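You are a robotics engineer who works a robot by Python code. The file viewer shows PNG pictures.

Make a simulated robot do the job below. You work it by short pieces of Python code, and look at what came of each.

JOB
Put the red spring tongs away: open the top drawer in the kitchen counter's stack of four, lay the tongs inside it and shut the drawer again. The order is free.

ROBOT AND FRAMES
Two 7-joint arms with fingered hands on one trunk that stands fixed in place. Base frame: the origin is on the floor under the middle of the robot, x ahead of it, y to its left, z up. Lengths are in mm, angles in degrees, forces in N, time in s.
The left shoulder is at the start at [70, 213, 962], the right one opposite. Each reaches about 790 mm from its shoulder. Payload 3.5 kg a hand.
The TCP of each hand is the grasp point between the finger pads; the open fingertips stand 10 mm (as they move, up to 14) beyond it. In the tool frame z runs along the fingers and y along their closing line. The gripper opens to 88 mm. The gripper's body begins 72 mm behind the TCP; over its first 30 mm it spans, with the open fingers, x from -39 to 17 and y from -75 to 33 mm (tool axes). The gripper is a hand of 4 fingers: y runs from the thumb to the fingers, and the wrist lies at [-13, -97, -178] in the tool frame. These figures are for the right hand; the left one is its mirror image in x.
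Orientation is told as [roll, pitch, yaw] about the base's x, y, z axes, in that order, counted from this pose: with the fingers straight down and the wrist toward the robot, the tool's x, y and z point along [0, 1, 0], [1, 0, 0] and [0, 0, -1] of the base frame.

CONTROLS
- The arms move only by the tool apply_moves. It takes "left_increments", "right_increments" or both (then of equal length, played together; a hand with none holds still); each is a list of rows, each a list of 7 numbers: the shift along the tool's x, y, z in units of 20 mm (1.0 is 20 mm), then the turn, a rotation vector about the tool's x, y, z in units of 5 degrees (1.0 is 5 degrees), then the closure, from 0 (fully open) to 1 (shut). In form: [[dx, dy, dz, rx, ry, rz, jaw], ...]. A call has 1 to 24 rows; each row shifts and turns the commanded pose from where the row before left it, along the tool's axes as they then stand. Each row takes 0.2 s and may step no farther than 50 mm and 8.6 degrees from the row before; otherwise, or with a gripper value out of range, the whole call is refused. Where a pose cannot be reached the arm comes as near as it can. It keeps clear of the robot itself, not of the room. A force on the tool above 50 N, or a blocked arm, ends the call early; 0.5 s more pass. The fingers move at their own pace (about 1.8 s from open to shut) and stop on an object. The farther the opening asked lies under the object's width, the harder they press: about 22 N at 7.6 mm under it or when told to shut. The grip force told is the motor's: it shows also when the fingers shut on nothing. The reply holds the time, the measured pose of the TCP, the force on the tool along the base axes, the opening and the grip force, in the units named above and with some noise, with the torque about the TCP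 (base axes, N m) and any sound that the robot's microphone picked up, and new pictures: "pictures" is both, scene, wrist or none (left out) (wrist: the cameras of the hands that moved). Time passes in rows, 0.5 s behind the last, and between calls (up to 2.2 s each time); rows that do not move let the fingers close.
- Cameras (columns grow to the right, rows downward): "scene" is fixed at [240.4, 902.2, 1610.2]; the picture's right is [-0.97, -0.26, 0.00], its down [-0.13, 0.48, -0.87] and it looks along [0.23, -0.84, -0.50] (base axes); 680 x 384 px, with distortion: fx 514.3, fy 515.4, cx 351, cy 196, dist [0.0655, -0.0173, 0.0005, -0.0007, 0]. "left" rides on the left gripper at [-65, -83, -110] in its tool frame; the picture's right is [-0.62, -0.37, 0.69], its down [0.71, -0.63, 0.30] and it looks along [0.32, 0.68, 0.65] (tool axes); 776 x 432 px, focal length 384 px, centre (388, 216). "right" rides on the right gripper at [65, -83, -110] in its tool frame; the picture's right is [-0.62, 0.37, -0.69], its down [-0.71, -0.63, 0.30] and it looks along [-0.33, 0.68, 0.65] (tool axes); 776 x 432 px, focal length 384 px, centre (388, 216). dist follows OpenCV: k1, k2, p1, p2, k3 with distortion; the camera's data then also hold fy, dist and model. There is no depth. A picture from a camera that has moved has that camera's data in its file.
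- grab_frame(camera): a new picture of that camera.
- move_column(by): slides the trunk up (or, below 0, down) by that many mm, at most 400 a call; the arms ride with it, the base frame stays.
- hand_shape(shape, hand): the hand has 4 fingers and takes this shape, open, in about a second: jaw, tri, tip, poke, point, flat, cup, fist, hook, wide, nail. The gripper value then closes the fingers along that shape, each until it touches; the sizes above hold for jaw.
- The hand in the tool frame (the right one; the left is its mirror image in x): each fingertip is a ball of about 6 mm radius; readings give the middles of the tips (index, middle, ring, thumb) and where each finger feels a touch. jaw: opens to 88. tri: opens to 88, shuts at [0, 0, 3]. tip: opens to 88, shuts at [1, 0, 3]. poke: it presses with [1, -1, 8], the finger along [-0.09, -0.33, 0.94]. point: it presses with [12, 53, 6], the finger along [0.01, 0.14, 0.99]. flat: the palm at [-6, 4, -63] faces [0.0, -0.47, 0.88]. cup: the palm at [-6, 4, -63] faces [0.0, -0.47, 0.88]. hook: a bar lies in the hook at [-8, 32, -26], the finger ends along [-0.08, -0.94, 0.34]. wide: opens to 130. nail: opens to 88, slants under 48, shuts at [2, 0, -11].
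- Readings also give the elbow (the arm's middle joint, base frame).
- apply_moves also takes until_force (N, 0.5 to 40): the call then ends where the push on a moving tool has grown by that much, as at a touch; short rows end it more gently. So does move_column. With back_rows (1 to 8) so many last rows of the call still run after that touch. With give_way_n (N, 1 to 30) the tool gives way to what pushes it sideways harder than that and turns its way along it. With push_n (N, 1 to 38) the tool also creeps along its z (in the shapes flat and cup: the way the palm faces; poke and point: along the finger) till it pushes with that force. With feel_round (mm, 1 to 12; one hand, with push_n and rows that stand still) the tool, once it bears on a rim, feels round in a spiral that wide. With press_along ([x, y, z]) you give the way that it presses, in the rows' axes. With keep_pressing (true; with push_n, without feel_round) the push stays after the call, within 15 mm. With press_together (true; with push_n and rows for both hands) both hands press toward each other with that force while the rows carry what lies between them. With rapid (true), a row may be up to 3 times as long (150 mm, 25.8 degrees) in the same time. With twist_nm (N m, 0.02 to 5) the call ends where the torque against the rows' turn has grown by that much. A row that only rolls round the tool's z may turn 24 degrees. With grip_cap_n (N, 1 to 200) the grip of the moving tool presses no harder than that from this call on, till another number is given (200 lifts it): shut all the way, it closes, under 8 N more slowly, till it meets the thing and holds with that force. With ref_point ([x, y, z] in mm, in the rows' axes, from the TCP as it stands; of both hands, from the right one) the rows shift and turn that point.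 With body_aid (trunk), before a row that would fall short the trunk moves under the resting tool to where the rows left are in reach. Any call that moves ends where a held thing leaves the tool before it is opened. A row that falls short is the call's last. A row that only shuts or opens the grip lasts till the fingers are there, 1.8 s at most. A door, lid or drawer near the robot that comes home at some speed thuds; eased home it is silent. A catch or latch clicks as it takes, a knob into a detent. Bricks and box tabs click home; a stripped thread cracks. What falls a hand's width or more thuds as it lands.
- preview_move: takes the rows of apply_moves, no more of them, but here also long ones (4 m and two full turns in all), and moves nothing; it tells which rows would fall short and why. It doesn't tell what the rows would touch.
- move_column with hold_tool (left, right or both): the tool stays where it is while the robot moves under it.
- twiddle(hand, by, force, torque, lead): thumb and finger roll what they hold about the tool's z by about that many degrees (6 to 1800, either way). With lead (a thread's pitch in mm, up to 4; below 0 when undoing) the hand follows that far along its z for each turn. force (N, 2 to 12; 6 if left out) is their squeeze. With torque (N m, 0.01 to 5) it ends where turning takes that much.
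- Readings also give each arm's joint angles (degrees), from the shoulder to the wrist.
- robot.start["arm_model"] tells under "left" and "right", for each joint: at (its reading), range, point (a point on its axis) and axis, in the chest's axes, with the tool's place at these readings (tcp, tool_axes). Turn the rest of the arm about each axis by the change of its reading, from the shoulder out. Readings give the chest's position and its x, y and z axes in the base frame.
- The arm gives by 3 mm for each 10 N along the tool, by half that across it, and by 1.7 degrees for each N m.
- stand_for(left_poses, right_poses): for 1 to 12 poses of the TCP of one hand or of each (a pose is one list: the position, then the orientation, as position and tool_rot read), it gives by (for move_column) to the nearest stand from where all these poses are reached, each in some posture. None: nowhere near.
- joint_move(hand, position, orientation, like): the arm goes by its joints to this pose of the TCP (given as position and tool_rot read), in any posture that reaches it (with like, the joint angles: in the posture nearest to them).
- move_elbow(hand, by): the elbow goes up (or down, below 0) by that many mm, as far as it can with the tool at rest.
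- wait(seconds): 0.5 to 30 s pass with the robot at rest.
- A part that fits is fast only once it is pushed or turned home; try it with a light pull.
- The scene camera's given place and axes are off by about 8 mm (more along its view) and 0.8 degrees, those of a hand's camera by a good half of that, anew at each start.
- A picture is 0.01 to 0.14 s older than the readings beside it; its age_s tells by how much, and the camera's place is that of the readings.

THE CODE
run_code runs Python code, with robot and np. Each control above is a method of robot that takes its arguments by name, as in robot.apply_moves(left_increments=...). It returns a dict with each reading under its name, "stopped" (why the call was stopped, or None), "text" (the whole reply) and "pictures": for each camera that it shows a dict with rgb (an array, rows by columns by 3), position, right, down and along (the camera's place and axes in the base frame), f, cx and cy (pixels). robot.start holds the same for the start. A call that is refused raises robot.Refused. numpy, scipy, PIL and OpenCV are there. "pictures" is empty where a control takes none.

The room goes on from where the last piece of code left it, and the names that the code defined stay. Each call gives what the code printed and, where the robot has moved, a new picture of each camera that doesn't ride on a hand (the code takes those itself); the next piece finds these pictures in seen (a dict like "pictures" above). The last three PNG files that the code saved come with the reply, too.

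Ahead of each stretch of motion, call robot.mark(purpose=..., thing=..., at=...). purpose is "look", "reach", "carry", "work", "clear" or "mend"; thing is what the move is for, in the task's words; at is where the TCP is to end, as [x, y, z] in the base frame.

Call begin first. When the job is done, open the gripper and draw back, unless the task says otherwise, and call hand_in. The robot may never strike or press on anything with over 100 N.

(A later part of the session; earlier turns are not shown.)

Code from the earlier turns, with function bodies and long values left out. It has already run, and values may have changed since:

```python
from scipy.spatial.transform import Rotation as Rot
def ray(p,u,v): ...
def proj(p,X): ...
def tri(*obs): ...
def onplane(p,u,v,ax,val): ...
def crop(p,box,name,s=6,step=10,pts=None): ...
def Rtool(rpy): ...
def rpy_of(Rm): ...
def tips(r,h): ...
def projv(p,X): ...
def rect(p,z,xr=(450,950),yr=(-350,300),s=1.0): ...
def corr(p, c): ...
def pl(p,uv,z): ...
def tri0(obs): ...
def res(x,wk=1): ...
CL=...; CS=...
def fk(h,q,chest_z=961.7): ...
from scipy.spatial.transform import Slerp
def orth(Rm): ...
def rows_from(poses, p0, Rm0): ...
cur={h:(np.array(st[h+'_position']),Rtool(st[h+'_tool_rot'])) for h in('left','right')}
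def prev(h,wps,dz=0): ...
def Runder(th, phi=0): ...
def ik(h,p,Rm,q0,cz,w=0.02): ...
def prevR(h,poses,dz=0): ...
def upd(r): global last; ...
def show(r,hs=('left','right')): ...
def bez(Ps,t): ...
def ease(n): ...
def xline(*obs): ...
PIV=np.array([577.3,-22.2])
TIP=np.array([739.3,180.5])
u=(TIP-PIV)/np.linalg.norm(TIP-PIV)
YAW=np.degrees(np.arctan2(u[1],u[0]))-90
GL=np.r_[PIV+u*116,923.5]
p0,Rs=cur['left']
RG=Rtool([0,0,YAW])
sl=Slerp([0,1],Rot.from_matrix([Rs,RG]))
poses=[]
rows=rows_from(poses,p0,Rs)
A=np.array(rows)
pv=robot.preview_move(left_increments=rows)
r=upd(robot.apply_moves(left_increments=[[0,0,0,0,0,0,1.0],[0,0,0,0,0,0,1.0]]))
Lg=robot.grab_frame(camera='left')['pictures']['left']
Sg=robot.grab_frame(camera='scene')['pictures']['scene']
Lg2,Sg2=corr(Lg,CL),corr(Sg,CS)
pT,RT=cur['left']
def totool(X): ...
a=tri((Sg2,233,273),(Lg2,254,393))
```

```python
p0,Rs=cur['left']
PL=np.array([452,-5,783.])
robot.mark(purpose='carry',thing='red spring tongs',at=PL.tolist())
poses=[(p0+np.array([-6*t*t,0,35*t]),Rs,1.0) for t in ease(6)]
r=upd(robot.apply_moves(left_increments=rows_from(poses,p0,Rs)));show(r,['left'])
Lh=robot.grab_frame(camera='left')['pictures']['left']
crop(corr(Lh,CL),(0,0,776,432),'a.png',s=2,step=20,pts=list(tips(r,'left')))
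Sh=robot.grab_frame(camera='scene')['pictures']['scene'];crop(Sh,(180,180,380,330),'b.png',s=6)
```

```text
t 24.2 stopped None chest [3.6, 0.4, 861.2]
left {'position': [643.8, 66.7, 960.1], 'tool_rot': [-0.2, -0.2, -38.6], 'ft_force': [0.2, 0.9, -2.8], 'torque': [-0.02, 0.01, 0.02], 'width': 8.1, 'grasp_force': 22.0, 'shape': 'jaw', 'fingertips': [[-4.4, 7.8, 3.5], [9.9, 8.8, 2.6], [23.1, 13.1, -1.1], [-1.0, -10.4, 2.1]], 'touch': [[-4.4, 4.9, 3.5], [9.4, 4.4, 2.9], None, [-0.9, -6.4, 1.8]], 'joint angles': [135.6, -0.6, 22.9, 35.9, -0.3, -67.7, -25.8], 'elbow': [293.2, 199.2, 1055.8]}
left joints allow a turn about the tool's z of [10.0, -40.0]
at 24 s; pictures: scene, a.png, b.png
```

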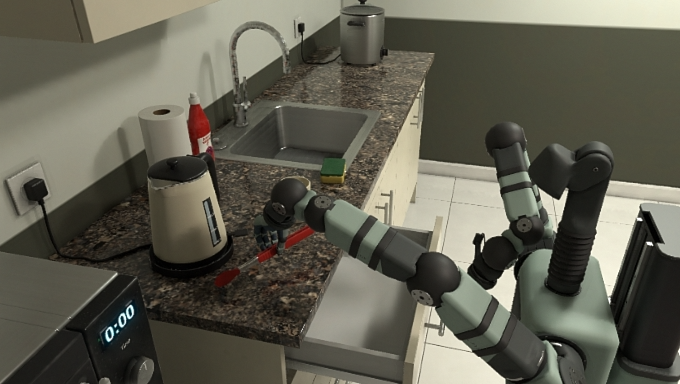

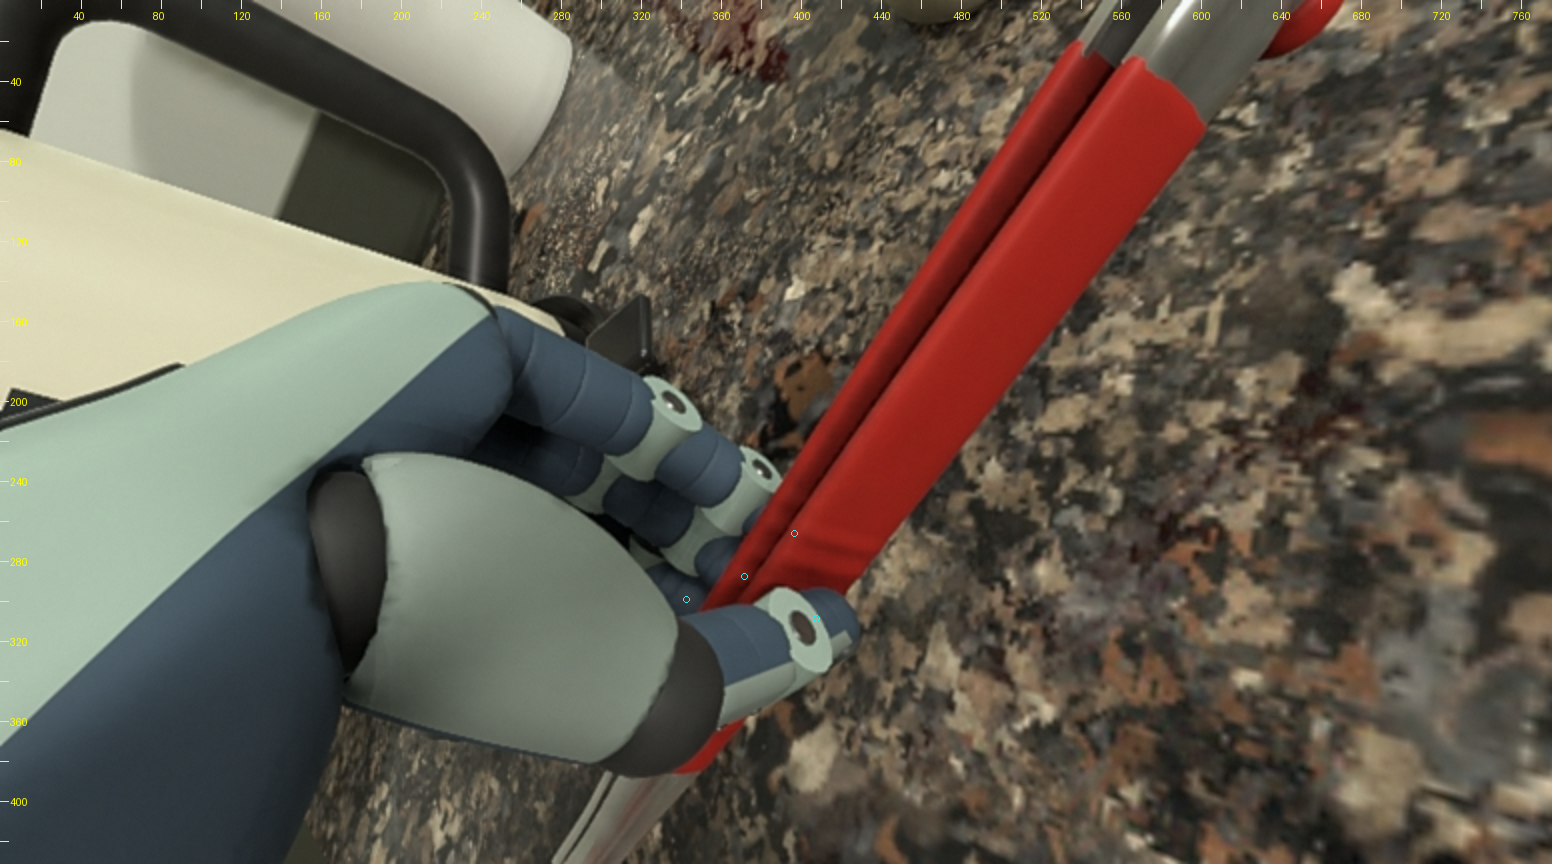

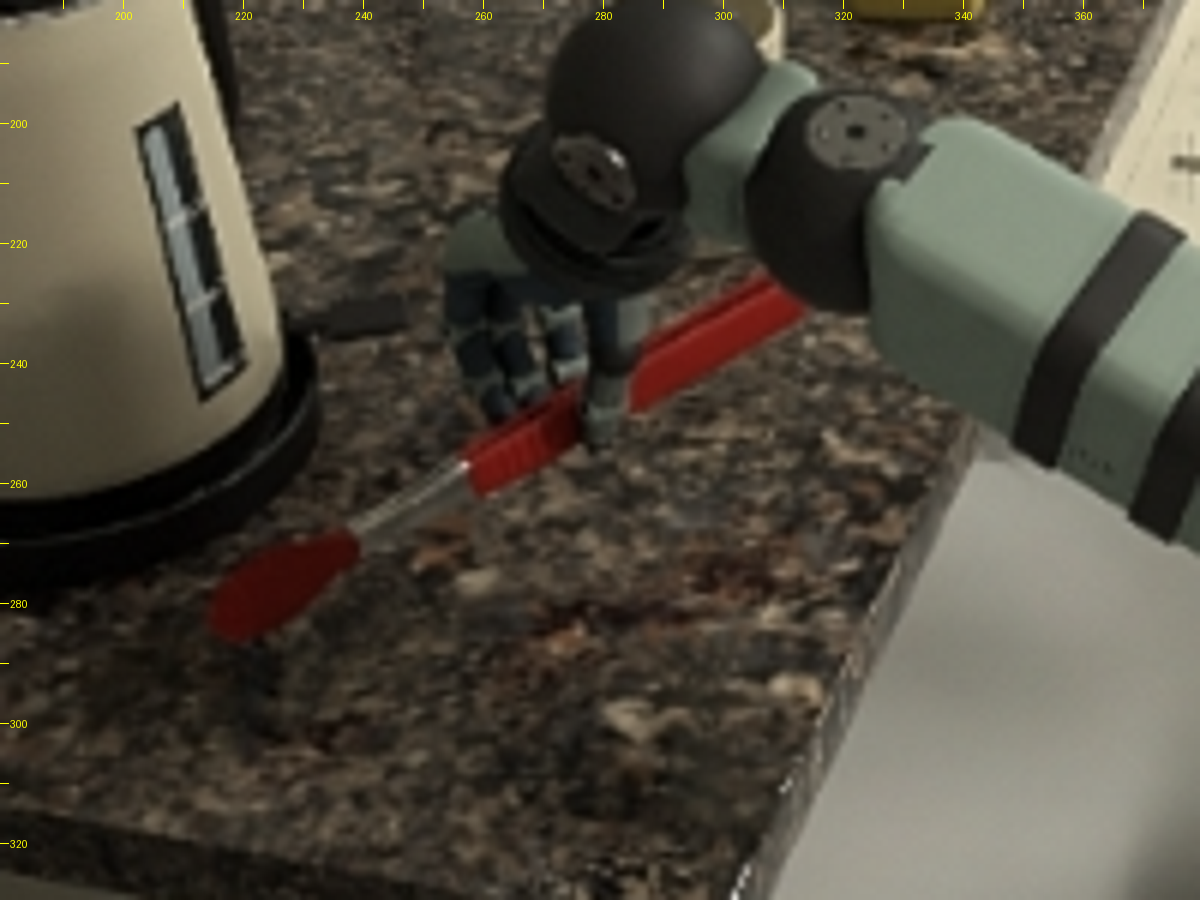

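```python
Li=robot.grab_frame(camera='left')['pictures']['left'];Si=robot.grab_frame(camera='scene')['pictures']['scene']
Li2,Si2=corr(Li,CL),corr(Si,CS)
pT,RT=cur['left']
def redmask(p):
    a=p['rgb'].astype(int);return (a[...,0]>1.9*a[...,1])&(a[...,0]>1.9*a[...,2])&(a[...,0]>50)
for p in(Lh,Li):
    m=redmask(p);m[:,:440]=0;m[:30]=0;ys_,xs_2=np.nonzero(m);print(m.sum(),xs_2.mean().round(1),ys_.mean().round(1))
for p in(Sh,Si):
    m=redmask(p);m[:,:205]=0;m[:,242:]=0;m[:262]=0;m[290:]=0;ys_,xs_2=np.nonzero(m);print(m.sum(),xs_2.mean().round(1),ys_.mean().round(1))
a=tri((Si2,257.5,256.5),(Li2,335,385));print('sleeve top tip-side',a,totool(a[0]))
a=tri((Si2,259.5,262),(Li2,348,385));print('sleeve bot tip-side',a,totool(a[0]))
# tip: on the scene ray, 143 mm from the TCP
o,d=ray(Si2,214.5,282)
for s in np.arange(1040,1200,10):
    X=o+d*s;print(s,X.round(),totool(X),np.linalg.norm(X-pT).round())
o,d=ray(Li2,583,46)
for s in np.arange(110,150,5):
    X=o+d*s;print(s,X.round(),totool(X),np.linalg.norm(X-pT).round(),projv(Si2,X).round())
crop(Li2,(0,0,776,432),'a.png',s=2,step=20)
```

```text
16465 509.4 130.2
16462 509.4 130.1
211 225.5 276.9
209 225.5 276.8
sleeve top tip-side (array([664.3, 108.2, 960.6]), [3.3, 3.3]) [45.2 -9.9 -0.7]
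sleeve bot tip-side (array([662.6, 109.1, 950.8]), [0.3, 0.3]) [ 44.9 -11.8   9.1]
1040 [706. 217. 974.] [155.6 -45.3 -14.1] 163.0
1050 [710. 210. 967.] [153.2 -37.8  -8. ] 158.0
1060 [714. 203. 961.] [150.8 -30.3  -1.8] 154.0
1070 [719. 197. 955.] [148.4 -22.8   4.4] 150.0
1080 [723. 190. 949.] [146.  -15.3  10.5] 147.0
1090 [727. 184. 943.] [143.6  -7.8  16.7] 145.0
1100 [732. 177. 937.] [141.2  -0.3  22.9] 143.0
1110 [736. 171. 931.] [138.8   7.2  29. ] 142.0
1120 [740. 164. 924.] [136.4  14.7  35.2] 142.0
1130 [745. 157. 918.] [134.   22.2  41.4] 142.0
1140 [749. 151. 912.] [131.6  29.7  47.5] 143.0
1150 [753. 144. 906.] [129.2  37.2  53.7] 145.0
1160 [758. 138. 900.] [126.8  44.7  59.9] 147.0
1170 [762. 131. 894.] [124.4  52.2  66. ] 150.0
1180 [767. 124. 888.] [122.   59.7  72.2] 154.0
1190 [771. 118. 882.] [119.6  67.2  78.4] 158.0
110 [578.   0. 984.] [-92.9  -9.5 -23.2] 96.0 [314. 227.]
115 [580.  -3. 980.] [-94.1  -6.3 -19.6] 96.0 [313. 227.]
120 [582.  -6. 976.] [-95.4  -3.1 -15.9] 97.0 [313. 228.]
125 [584.  -9. 973.] [-96.6   0.1 -12.3] 97.0 [313. 229.]
130 [585. -12. 969.] [-97.9   3.3  -8.7] 98.0 [313. 229.]
135 [587. -15. 966.] [-99.2   6.5  -5. ] 99.0 [312. 230.]
140 [589. -18. 962.] [-100.4    9.7   -1.4] 101.0 [312. 230.]
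145 [590. -21. 958.] [-101.7   12.9    2.2] 102.0 [312. 231.]
at 24 s; pictures: a.png
```

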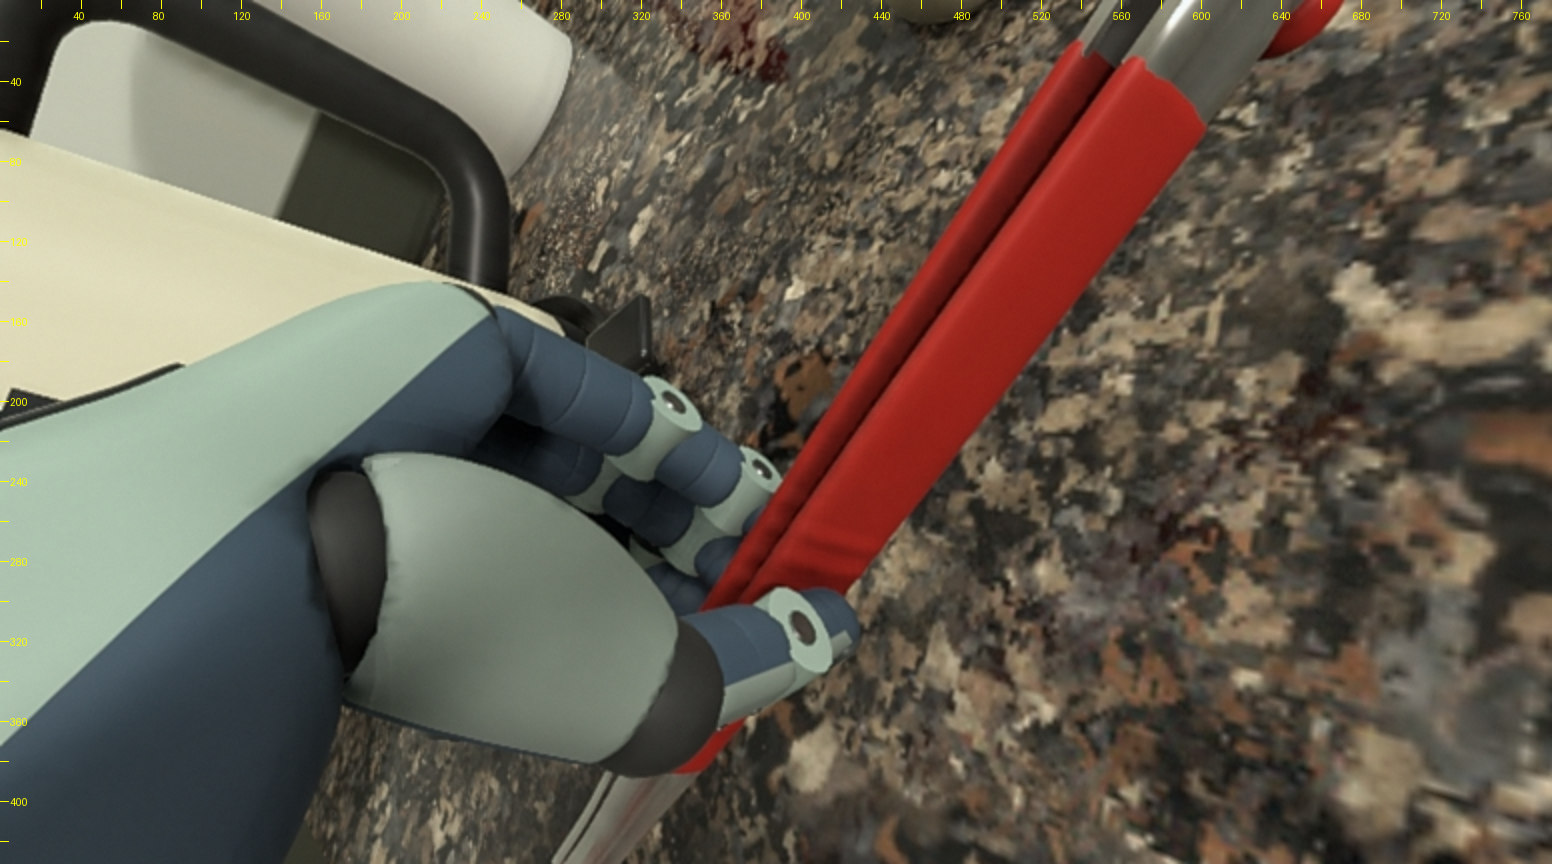

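```python
p0,Rs=cur['left']
RP=Rtool([8,0,0]);PA=np.array([452,-5,848.])
sl=Slerp([0,1],Rot.from_matrix([Rs,RP]))
def sm(t): t=min(max(t,0),1);return t*t*(3-2*t)
poses=[]
tt=np.arange(1,25)/24;tt=0.6*ease(24)+0.4*tt
for t in tt:
    poses.append((bez([p0,[590,52,1000],[430,0,1005],[450,-5,985],PA],t),sl(sm(t/0.7)).as_matrix(),1.0))
body=np.array([[143,0,38],[100,0,32],[-138,0,-8],[0,0,12],[20,45,-30],[-65,-100,-100]])
for p,Rm,j in poses[1::2]:
    W=p+body@Rm.T
    cl=np.hypot(np.maximum(524-W[:,0],0),np.maximum(W[:,2]-910,0))
    print(p.round(),cl.round())
rows=rows_from(poses,p0,Rs);A=np.array(rows);print(np.linalg.norm(A[:,:3],axis=1).max()*20,np.linalg.norm(A[:,3:6],axis=1).max()*5)
pv=robot.preview_move(left_increments=rows);print(pv['text'])
ext=rows_from(poses[1::2]+[(np.array([452,-5,z]),RP,1) for z in(820,790,765)],p0,Rs)
pv2=robot.preview_move(left_increments=ext);print(pv2['text'])
q,e=ik('left',np.array([452,-5,780]),RP,np.array([153,5,51,116,47,-9,16.]),861);print(q.round(),e,fk('left',q,861)[2].round())
print(fk('right',last['right_joint angles'],861)[2].round())
```

```text
[633.  64. 967.] [ 19.  25.  65.  45.  87. 157.]
[614.  58. 975.] [ 28.  34.  72.  53.  95. 168.]
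[586.  49. 983.] [ 39.  44.  79.  61. 104. 182.]
[553.  38. 989.] [ 48.  52.  85.  67. 110. 198.]
[519.  27. 990.] [ 54.  57.  88.  69. 112. 213.]
[490.  16. 986.] [ 56.  59.  87.  73. 108. 221.]
[469.   7. 975.] [ 69.  70.  81.  77.  98. 221.]
[456.   1. 956.] [ 73.  73.  76.  76.  82. 216.]
[451.  -3. 930.] [ 73.  73.  73.  73.  60. 205.]
[451.  -4. 901.] [ 73.  73.  73.  73.  37. 191.]
[451.  -5. 871.] [ 73.  73.  73.  73.  28. 180.]
[452.  -5. 848.] [ 72.  72.  72.  72.  27. 174.]
18.161591364666506 4.421123223374451
every row is in reach
left fingertips at the last pose, as now bent (base frame): [[459.0, -8.0, 843.0], [459.0, 6.0, 845.0], [464.0, 18.0, 851.0], [441.0, -5.0, 845.0]]
every row is in reach
left fingertips at the last pose, as now bent (base frame): [[459.0, -8.0, 760.0], [459.0, 6.0, 762.0], [464.0, 18.0, 768.0], [441.0, -5.0, 762.0]]
[152.  -6.  57. 108.  56. -16.  15.] 0.0054517097211925864 [[  70.  147.  861.]
 [  70.  214.  861.]
 [ 111.  205.  939.]
 [ 220.  161. 1111.]
 [ 298.  -18. 1002.]
 [ 355.  -17.  958.]
 [ 388.  -11.  914.]]
[[  70. -144.  861.]
 [  70. -212.  861.]
 [ 105. -228.  941.]
 [ 189. -238. 1131.]
 [ 131.  -53. 1020.]
 [ 177.  -22.  973.]
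 [ 198.  -22.  923.]]
at 24 s; pictures: scene
```

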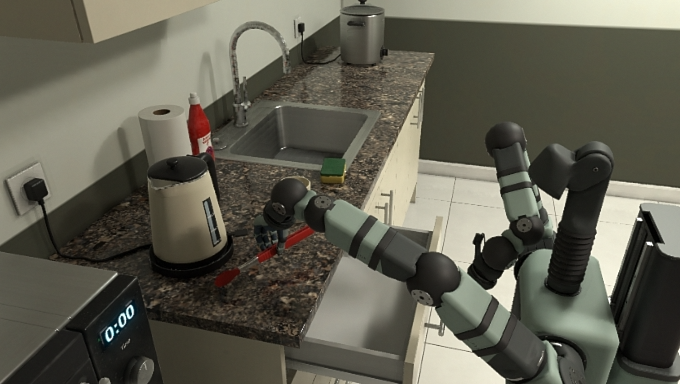

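```python
PA=np.array([455,3,848.])
poses=[(bez([p0,[590,52,1000],[433,6,1005],[453,3,985],PA],t),sl(sm(t/0.7)).as_matrix(),1.0) for t in tt]
rows=rows_from(poses,p0,Rs)
pv=robot.preview_move(left_increments=rows);print(pv['text'])
if 'every row' in pv['text']:
    robot.mark(purpose='carry',thing='red spring tongs',at=[455,3,782])
    r=upd(robot.apply_moves(left_increments=rows));show(r)
    Lj=robot.grab_frame(camera='left')['pictures']['left'];Sj=robot.grab_frame(camera='scene')['pictures']['scene']
    crop(Lj,(0,0,776,432),'a.png',s=2,step=20);crop(Sj,(280,170,560,384),'b.png',s=5)
```

```text
every row is in reach
left fingertips at the last pose, as now bent (base frame): [[462.0, 0.0, 843.0], [462.0, 13.0, 845.0], [467.0, 26.0, 851.0], [444.0, 2.0, 845.0]]
t 30.1 stopped None chest [2.7, -0.7, 861.2]
left {'position': [454.5, 3.1, 846.8], 'tool_rot': [8.1, 0.1, -0.1], 'ft_force': [0.1, -0.3, -0.5], 'torque': [-0.02, 0.02, -0.02], 'width': 7.1, 'grasp_force': 21.6, 'shape': 'jaw', 'fingertips': [[-3.8, 5.8, 3.0], [8.6, 7.8, 2.7], [23.7, 8.4, -0.8], [0.6, -12.1, 2.1]], 'touch': [[-3.8, 2.9, 3.5], [9.2, 3.7, 2.0], [24.6, 4.1, -0.8], [0.9, -7.6, 1.4]], 'joint angles': [156.2, -0.9, 61.1, 102.4, 62.3, -23.5, 5.2], 'elbow': [199.6, 181.3, 1127.8]}
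right {'position': [283.9, -37.5, 799.6], 'tool_rot': [-0.1, 60.1, 179.7], 'ft_force': [1.0, -0.9, -1.8], 'torque': [0.03, -0.04, -0.07], 'width': 0.0, 'grasp_force': 22.1, 'shape': 'jaw', 'fingertips': [[4.9, 2.7, 4.8], [-9.0, 0.7, 3.1], [-24.3, 4.5, -0.3], [0.2, -5.1, 1.0]], 'touch': [[5.2, 6.1, -8.4], [-8.3, 1.3, -2.0], [-23.4, 4.8, -5.0], [0.5, -4.4, -6.7]], 'joint angles': [155.8, 10.5, 92.7, 142.2, 59.6, -32.2, -128.0], 'elbow': [188.0, -236.2, 1135.0]}
left joints allow a turn about the tool's z of [170.0, -30.0]
at 30 s; pictures: scene, a.png, b.png
```

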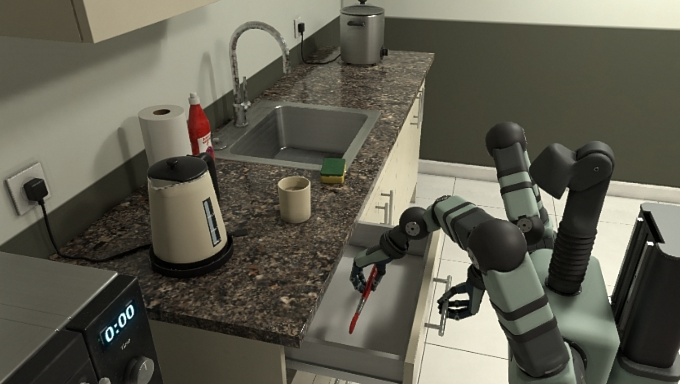

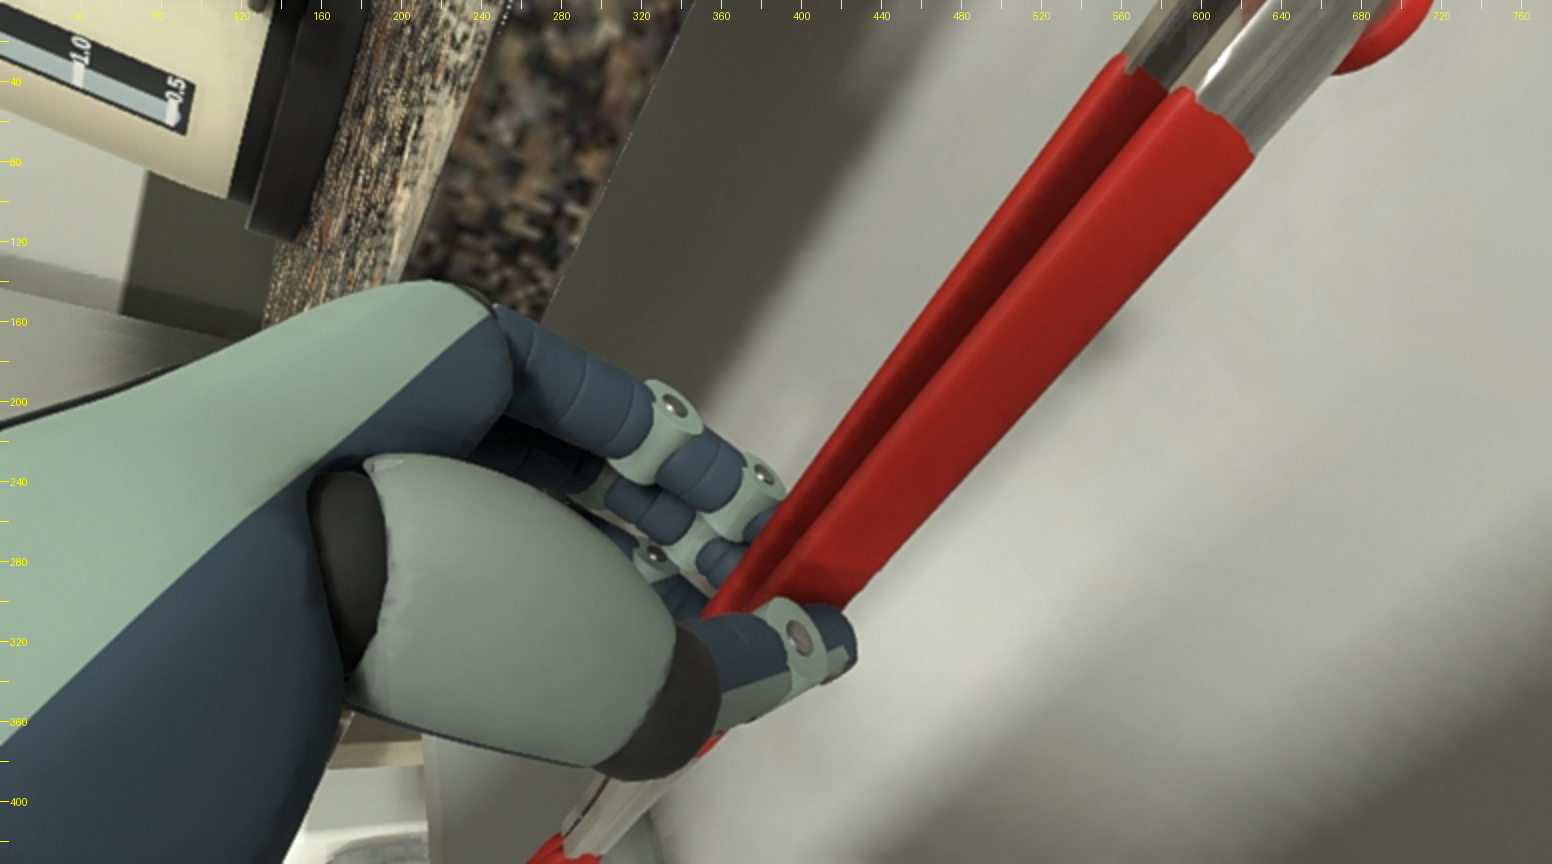

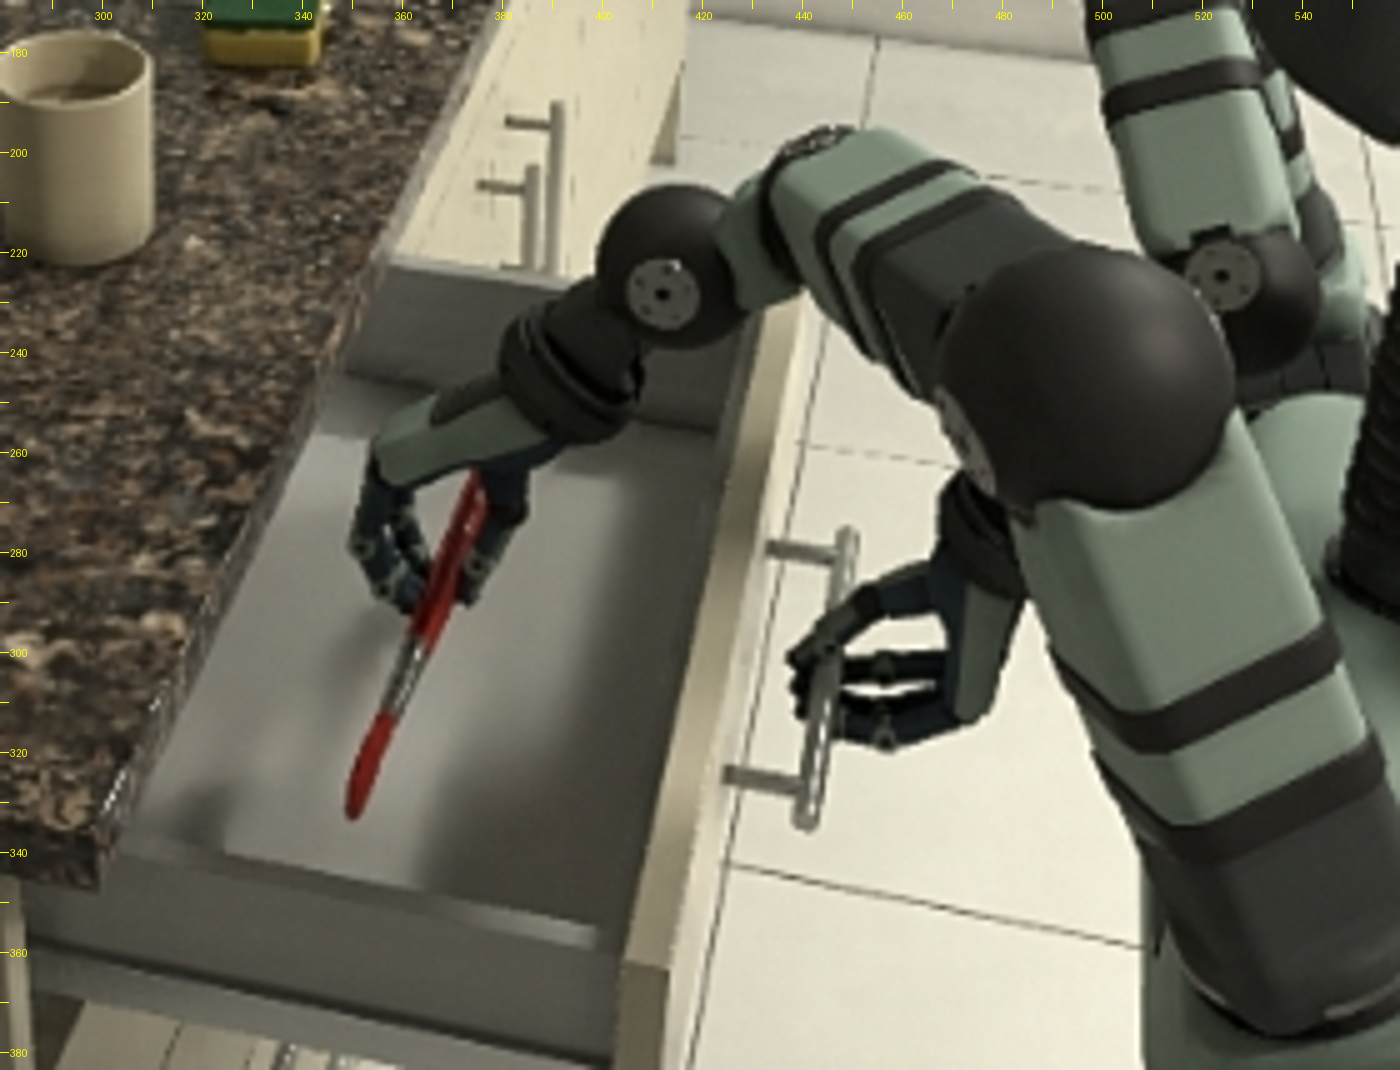

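```python
Sj2,Lj2=corr(Sj,CS),corr(Lj,CL)
print('head base',tri((Sj2,357,313),(Lj2,287,425)),'tip',onplane(Sj2,349.8,333,1,146))
p0,Rs=cur['left']
zs=[836,822,810,800,793,787,782,777,772,767,762]
poses=[(np.array([p0[0],p0[1],z]),Rs,1.0) for z in zs]
r=upd(robot.apply_moves(left_increments=rows_from(poses,p0,Rs),until_force=3));show(r)
Lk=robot.grab_frame(camera='left')['pictures']['left'];Sk=robot.grab_frame(camera='scene')['pictures']['scene']
crop(Lk,(0,0,776,432),'a.png',s=2,step=20);crop(Sk,(280,170,560,384),'b.png',s=5)
```

```text
head base (array([452.2,  98.1, 848.9]), [0.8, 0.8]) tip [455.7 146.  837.2]
t 33.6 stopped stopped in row 9 (left hand): the force on the tool changed by as much as was asked; the commanded pose now lies on the row's line, as far along as the tool got chest [1.7, 0.4, 862.8]
left {'position': [453.8, 2.2, 781.5], 'tool_rot': [8.1, 0.1, -0.1], 'ft_force': [0.5, 0.2, -0.1], 'torque': [0.0, 0.0, -0.02], 'width': 6.8, 'grasp_force': 21.8, 'shape': 'jaw', 'fingertips': [[-3.8, 5.8, 3.0], [10.0, 7.4, 3.3], [23.3, 6.5, -0.7], [-0.7, -11.6, 1.3]], 'touch': [[-3.5, 3.4, 3.0], [10.3, 3.3, 3.2], [21.1, 2.7, -0.3], [-0.1, -8.9, 1.4]], 'joint angles': [150.1, -2.6, 59.3, 109.3, 59.5, -13.9, 13.2], 'elbow': [228.8, 176.2, 1109.4]}
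right {'position': [285.4, -37.2, 799.3], 'tool_rot': [-0.2, 60.1, 179.6], 'ft_force': [-0.6, -1.4, 0.0], 'torque': [0.04, -0.04, -0.08], 'width': 0.0, 'grasp_force': 22.2, 'shape': 'jaw', 'fingertips': [[3.7, 2.3, 2.8], [-9.3, -0.5, 1.9], [-21.4, 2.9, 0.1], [0.3, -5.7, 0.7]], 'touch': [[5.1, 3.9, -8.1], [-8.0, 0.3, -3.6], [-22.9, 3.1, -4.3], [0.0, -5.0, -6.1]], 'joint angles': [155.7, 10.4, 92.6, 142.3, 59.6, -31.9, -128.0], 'elbow': [188.0, -236.2, 1135.0]}
left joints allow a turn about the tool's z of [200.0, -20.0]
stopped in row 9 (left hand) the force on the tool changed by as much as was asked; the commanded pose now lies on the row's line, as far along as the tool got
at 34 s; pictures: scene, a.png, b.png
```

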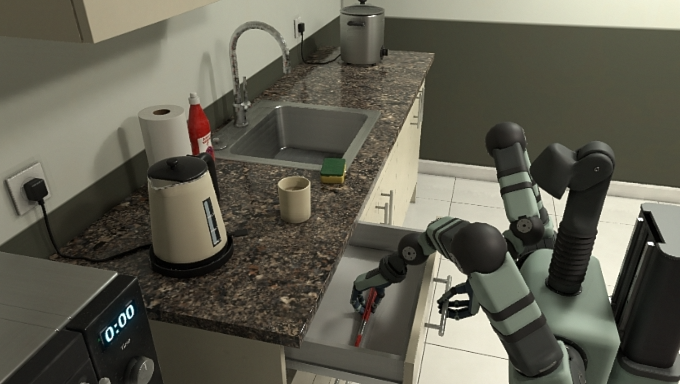

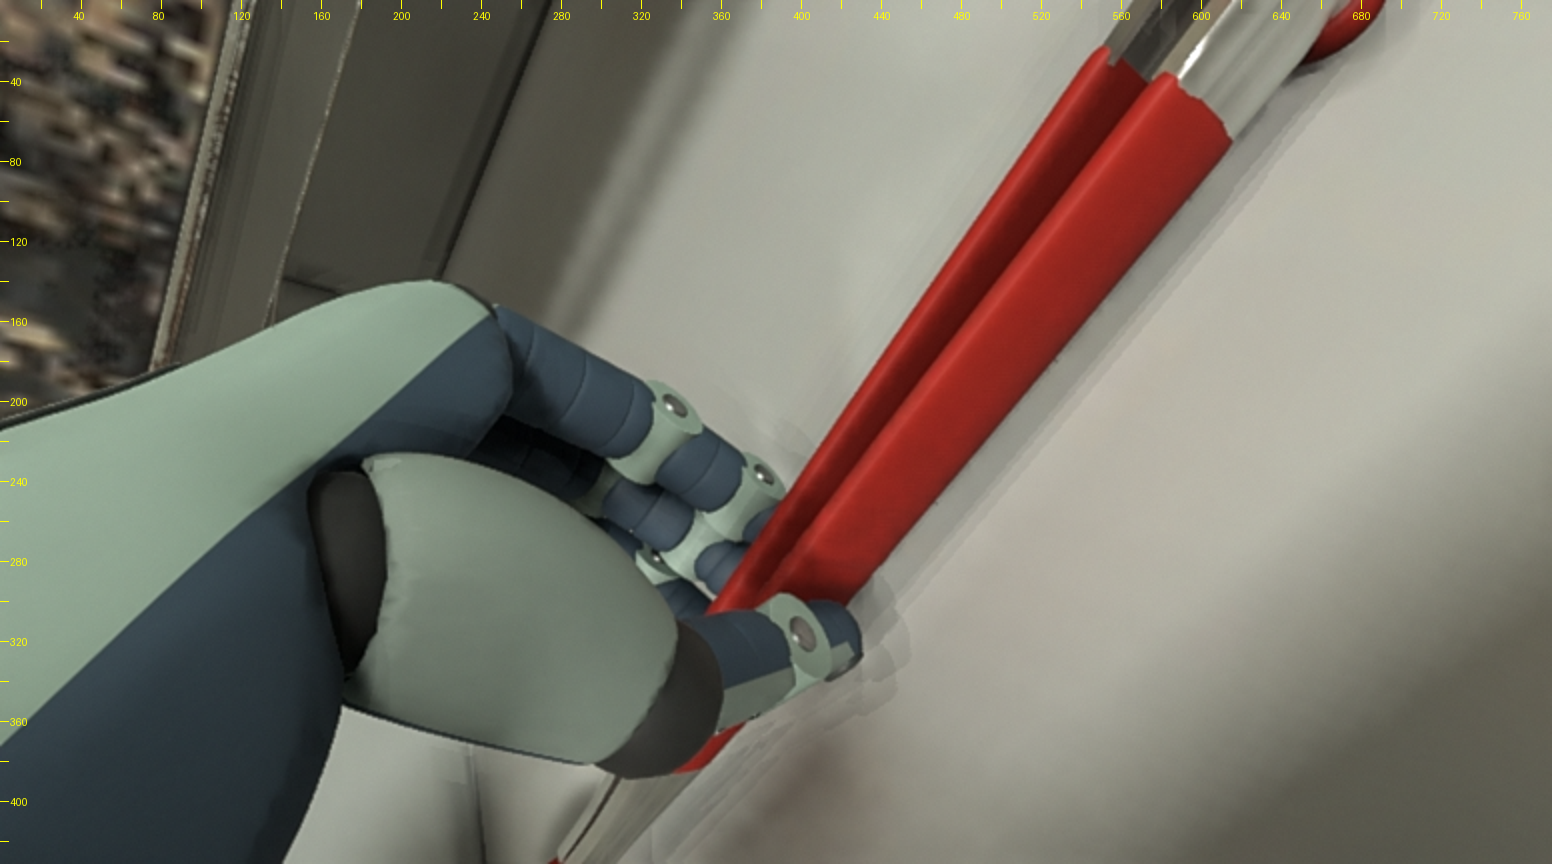

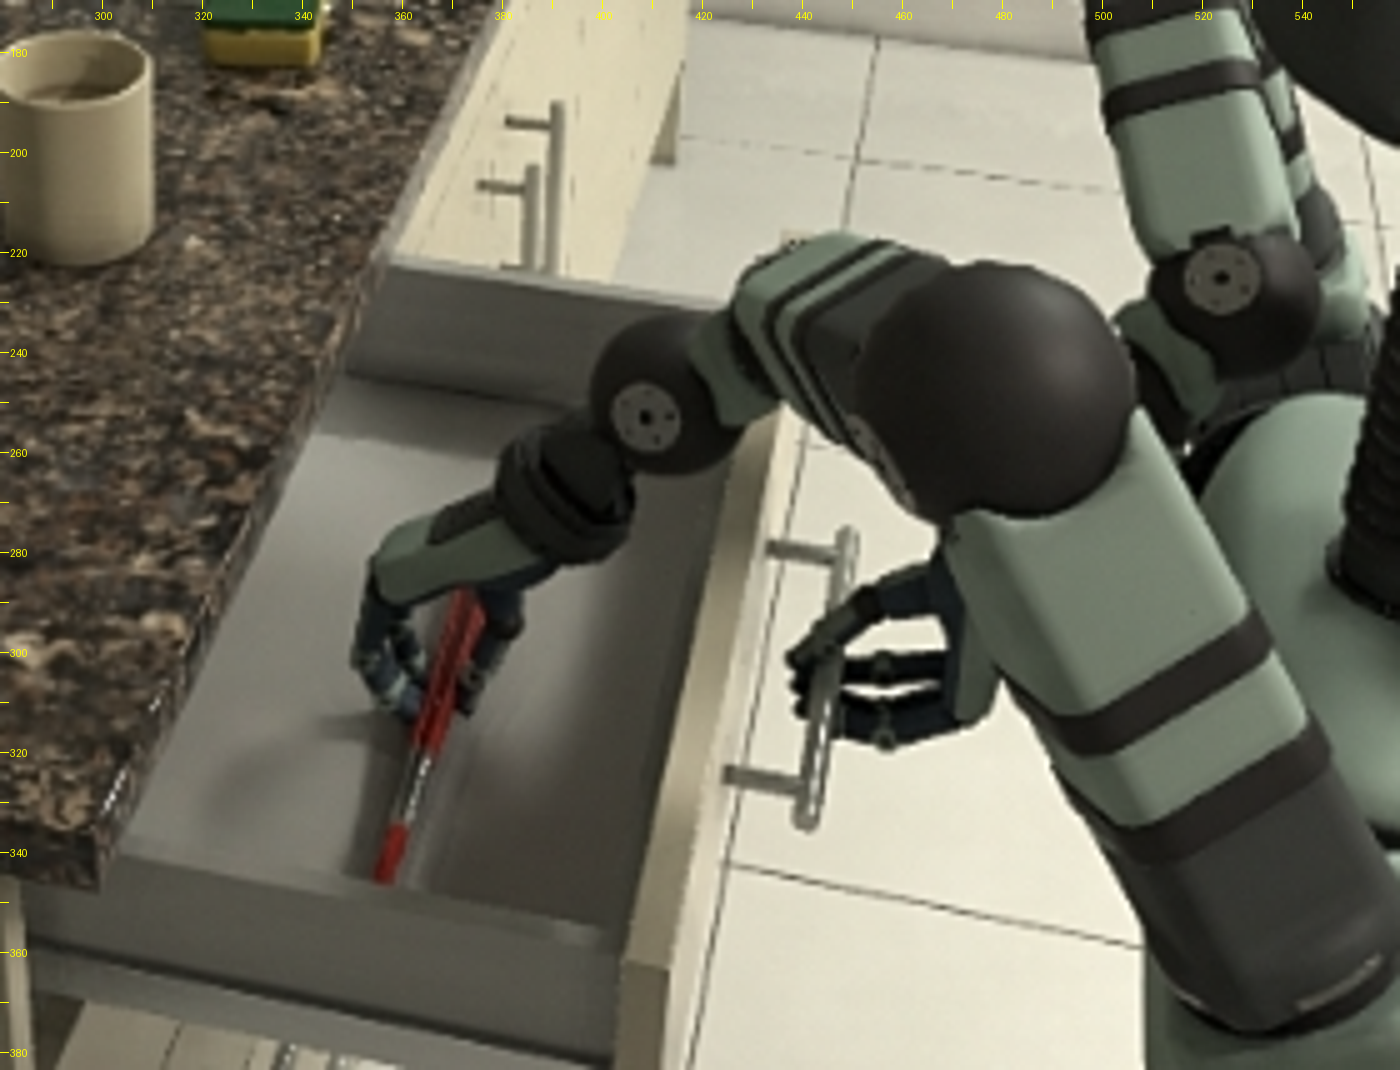

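```python
robot.mark(purpose='clear',thing='red spring tongs',at=[480,200,1020])
r=upd(robot.apply_moves(left_increments=[[0,0,0,0,0,0,0.18]]));show(r,['left'])
Lm=robot.grab_frame(camera='left')['pictures']['left'];Sm=robot.grab_frame(camera='scene')['pictures']['scene']
crop(Lm,(0,0,776,432),'a.png',s=2,step=20);crop(Sm,(280,170,560,384),'b.png',s=5)
```

```text
t 35.7 stopped None chest [1.7, 0.4, 862.8]
left {'position': [453.8, 2.4, 781.3], 'tool_rot': [8.1, 0.1, -0.1], 'ft_force': [-0.6, 0.1, 0.2], 'mean force': [0.35, -0.26, 0.27], 'torque': [-0.01, 0.04, 0.03], 'width': 72.4, 'grasp_force': 0.0, 'shape': 'jaw', 'fingertips': [[-4.8, 42.2, 3.2], [9.5, 42.6, 3.0], [23.4, 43.3, -0.4], [0.1, -42.9, 3.2]], 'joint angles': [150.1, -2.6, 59.3, 109.3, 59.5, -13.9, 13.2], 'elbow': [228.8, 176.2, 1109.4]}
left joints allow a turn about the tool's z of [200.0, -20.0]
at 36 s; pictures: scene, a.png, b.png
```

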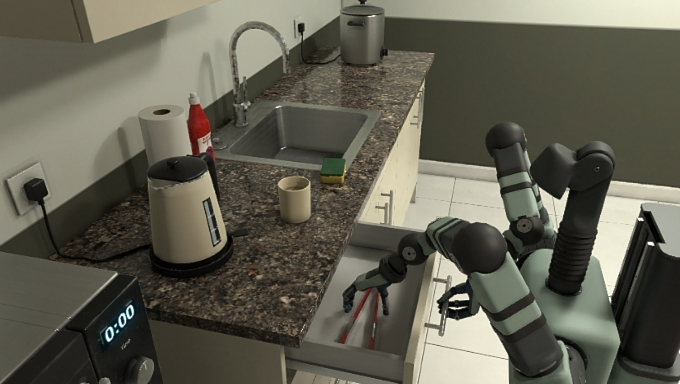

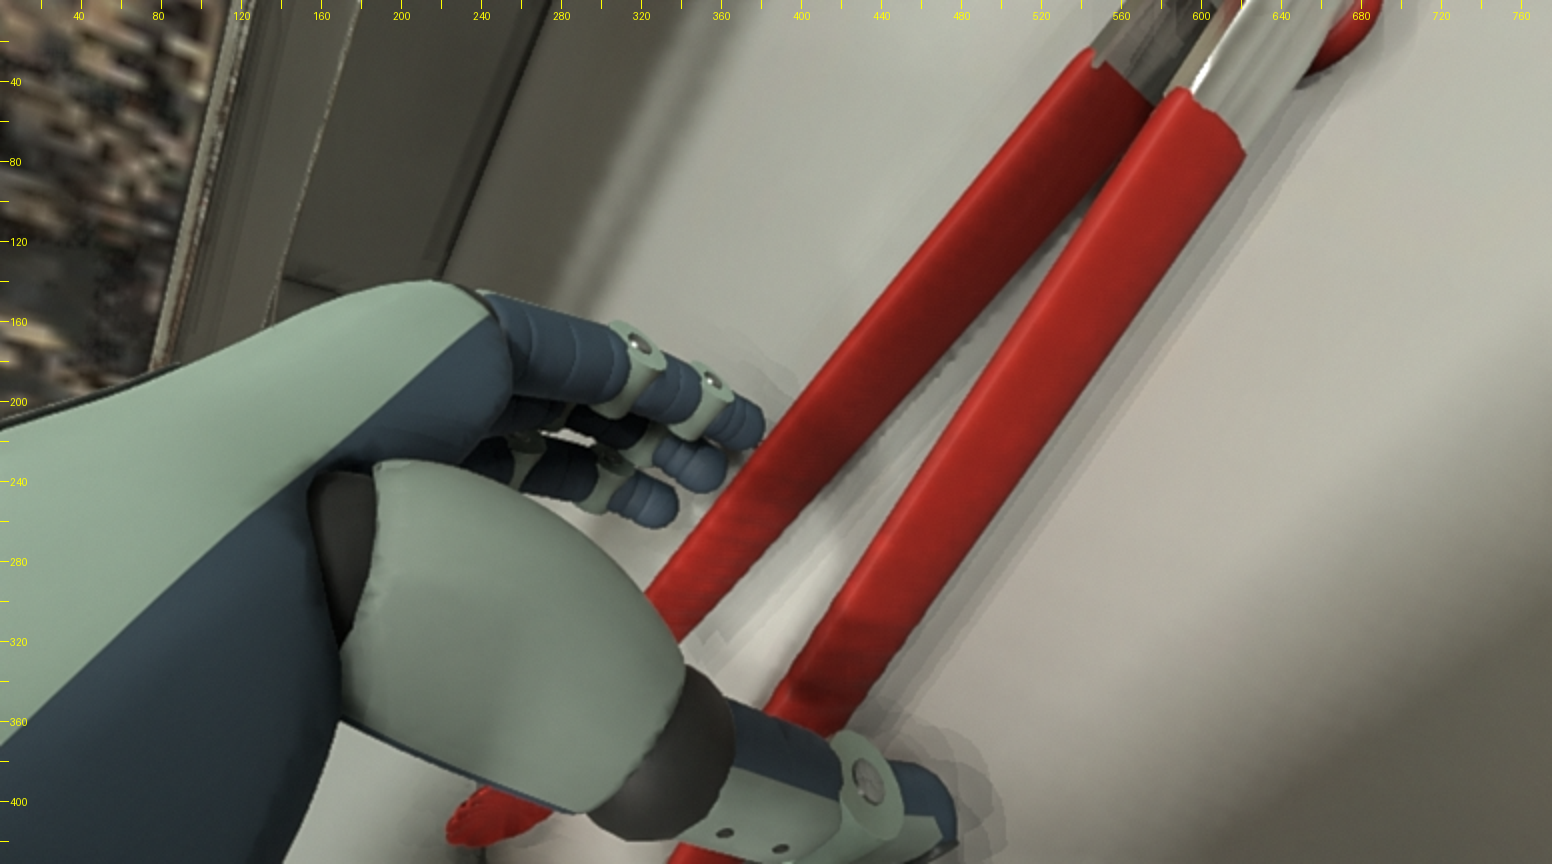

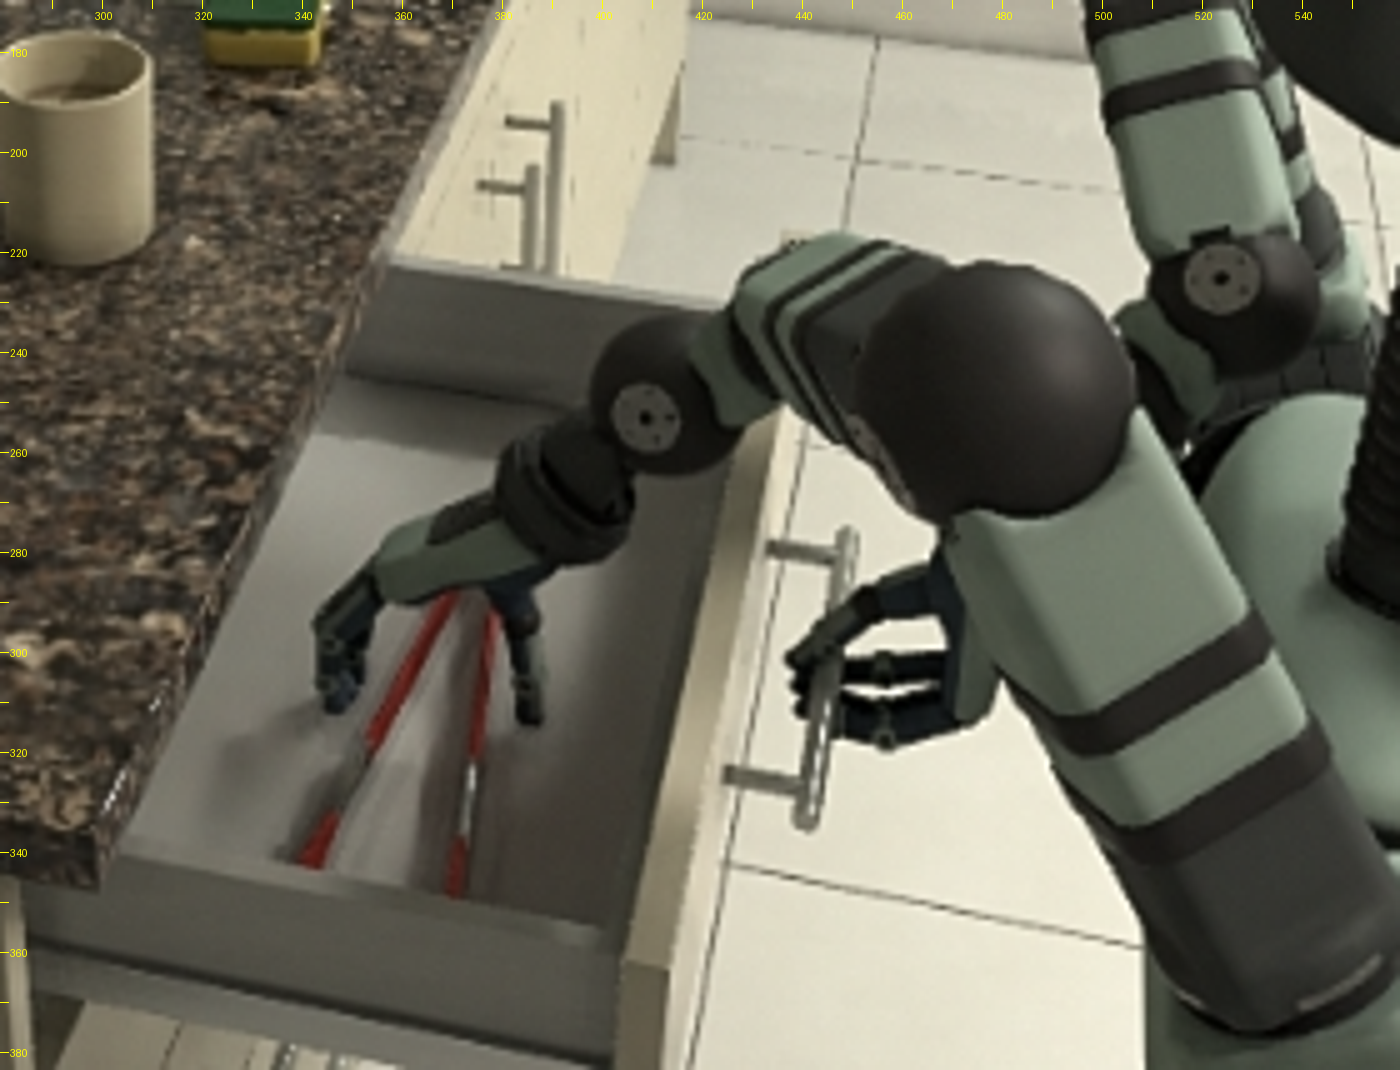

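```python
p0,Rs=cur['left']
PE=np.array([490,200,1000.]);RE=Rtool([0,0,0])
sl=Slerp([0,1],Rot.from_matrix([Rs,RE]))
poses=[(bez([p0,[448,2,880],[435,20,990],PE],t),sl(sm((t-.15)/.7)).as_matrix(),0.18*(1-sm((t-.55)/.4))) for t in ease(16)]
for p,Rm,j in poses: print(p.round(),round(j,2),end=';')
rows=rows_from(poses,p0,Rs);A=np.array(rows);print(np.linalg.norm(A[:,:3],axis=1).max()*20)
pv=robot.preview_move(left_increments=rows);print(pv['text'])
if 'every row' in pv['text']:
    robot.mark(purpose='clear',thing='red spring tongs',at=PE.tolist())
    r=upd(robot.apply_moves(left_increments=rows));show(r)
    Ln=robot.grab_frame(camera='left')['pictures']['left'];Sn=robot.grab_frame(camera='scene')['pictures']['scene']
    crop(Ln,(0,0,776,432),'a.png',s=2,step=20);crop(Sn,(280,170,560,384),'b.png',s=5)
```

```text
[454.   2. 785.] 0.18;[453.   2. 794.] 0.18;[452.   3. 809.] 0.18;[451.   4. 828.] 0.18;[450.   7. 850.] 0.18;[449.  12. 875.] 0.18;[448.  21. 900.] 0.18;[449.  34. 924.] 0.18;[452.  51. 946.] 0.17;[456.  73. 964.] 0.13;[462.  99. 978.] 0.08;[469. 127. 988.] 0.03;[476. 154. 995.] 0.01;[483. 178. 998.] 0.0;[ 488.  194. 1000.] 0.0;[ 490.  200. 1000.] 0.0;30.467230417588294
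every row is in reach
left fingertips at the last pose, as now bent (base frame): [[531.0, 195.0, 998.0], [531.0, 209.0, 998.0], [532.0, 223.0, 1001.0], [446.0, 200.0, 997.0]]
t 39.6 stopped None chest [1.6, 0.9, 862.9]
left {'position': [490.8, 201.3, 999.4], 'tool_rot': [0.2, -0.2, 0.1], 'ft_force': [-0.6, 0.6, 0.7], 'torque': [-0.01, 0.01, 0.02], 'width': 85.1, 'grasp_force': 0.1, 'shape': 'jaw', 'fingertips': [[-4.7, 50.0, 2.4], [9.0, 50.1, 2.7], [23.2, 50.0, -0.4], [-0.2, -49.6, 0.8]], 'joint angles': [166.8, 22.9, 45.6, 83.8, 67.7, -38.3, -35.8], 'elbow': [155.0, 305.4, 1130.7]}
right {'position': [285.4, -37.0, 799.1], 'tool_rot': [-0.1, 60.1, 179.7], 'ft_force': [-0.2, -1.8, 0.3], 'torque': [0.0, -0.05, -0.05], 'width': 0.0, 'grasp_force': 21.9, 'shape': 'jaw', 'fingertips': [[3.7, 2.3, 2.8], [-8.9, -0.9, 1.3], [-21.4, 2.9, 0.1], [-1.2, -5.4, 2.3]], 'touch': [[4.7, 4.7, -8.8], [-7.9, 0.9, -2.7], [-22.4, 2.8, -4.0], [-0.4, -5.3, -6.2]], 'joint angles': [155.6, 10.4, 92.5, 142.3, 59.6, -31.9, -128.0], 'elbow': [190.1, -238.9, 1132.5]}
left joints allow a turn about the tool's z of [70.0, -60.0]
at 40 s; pictures: scene, a.png, b.png
```

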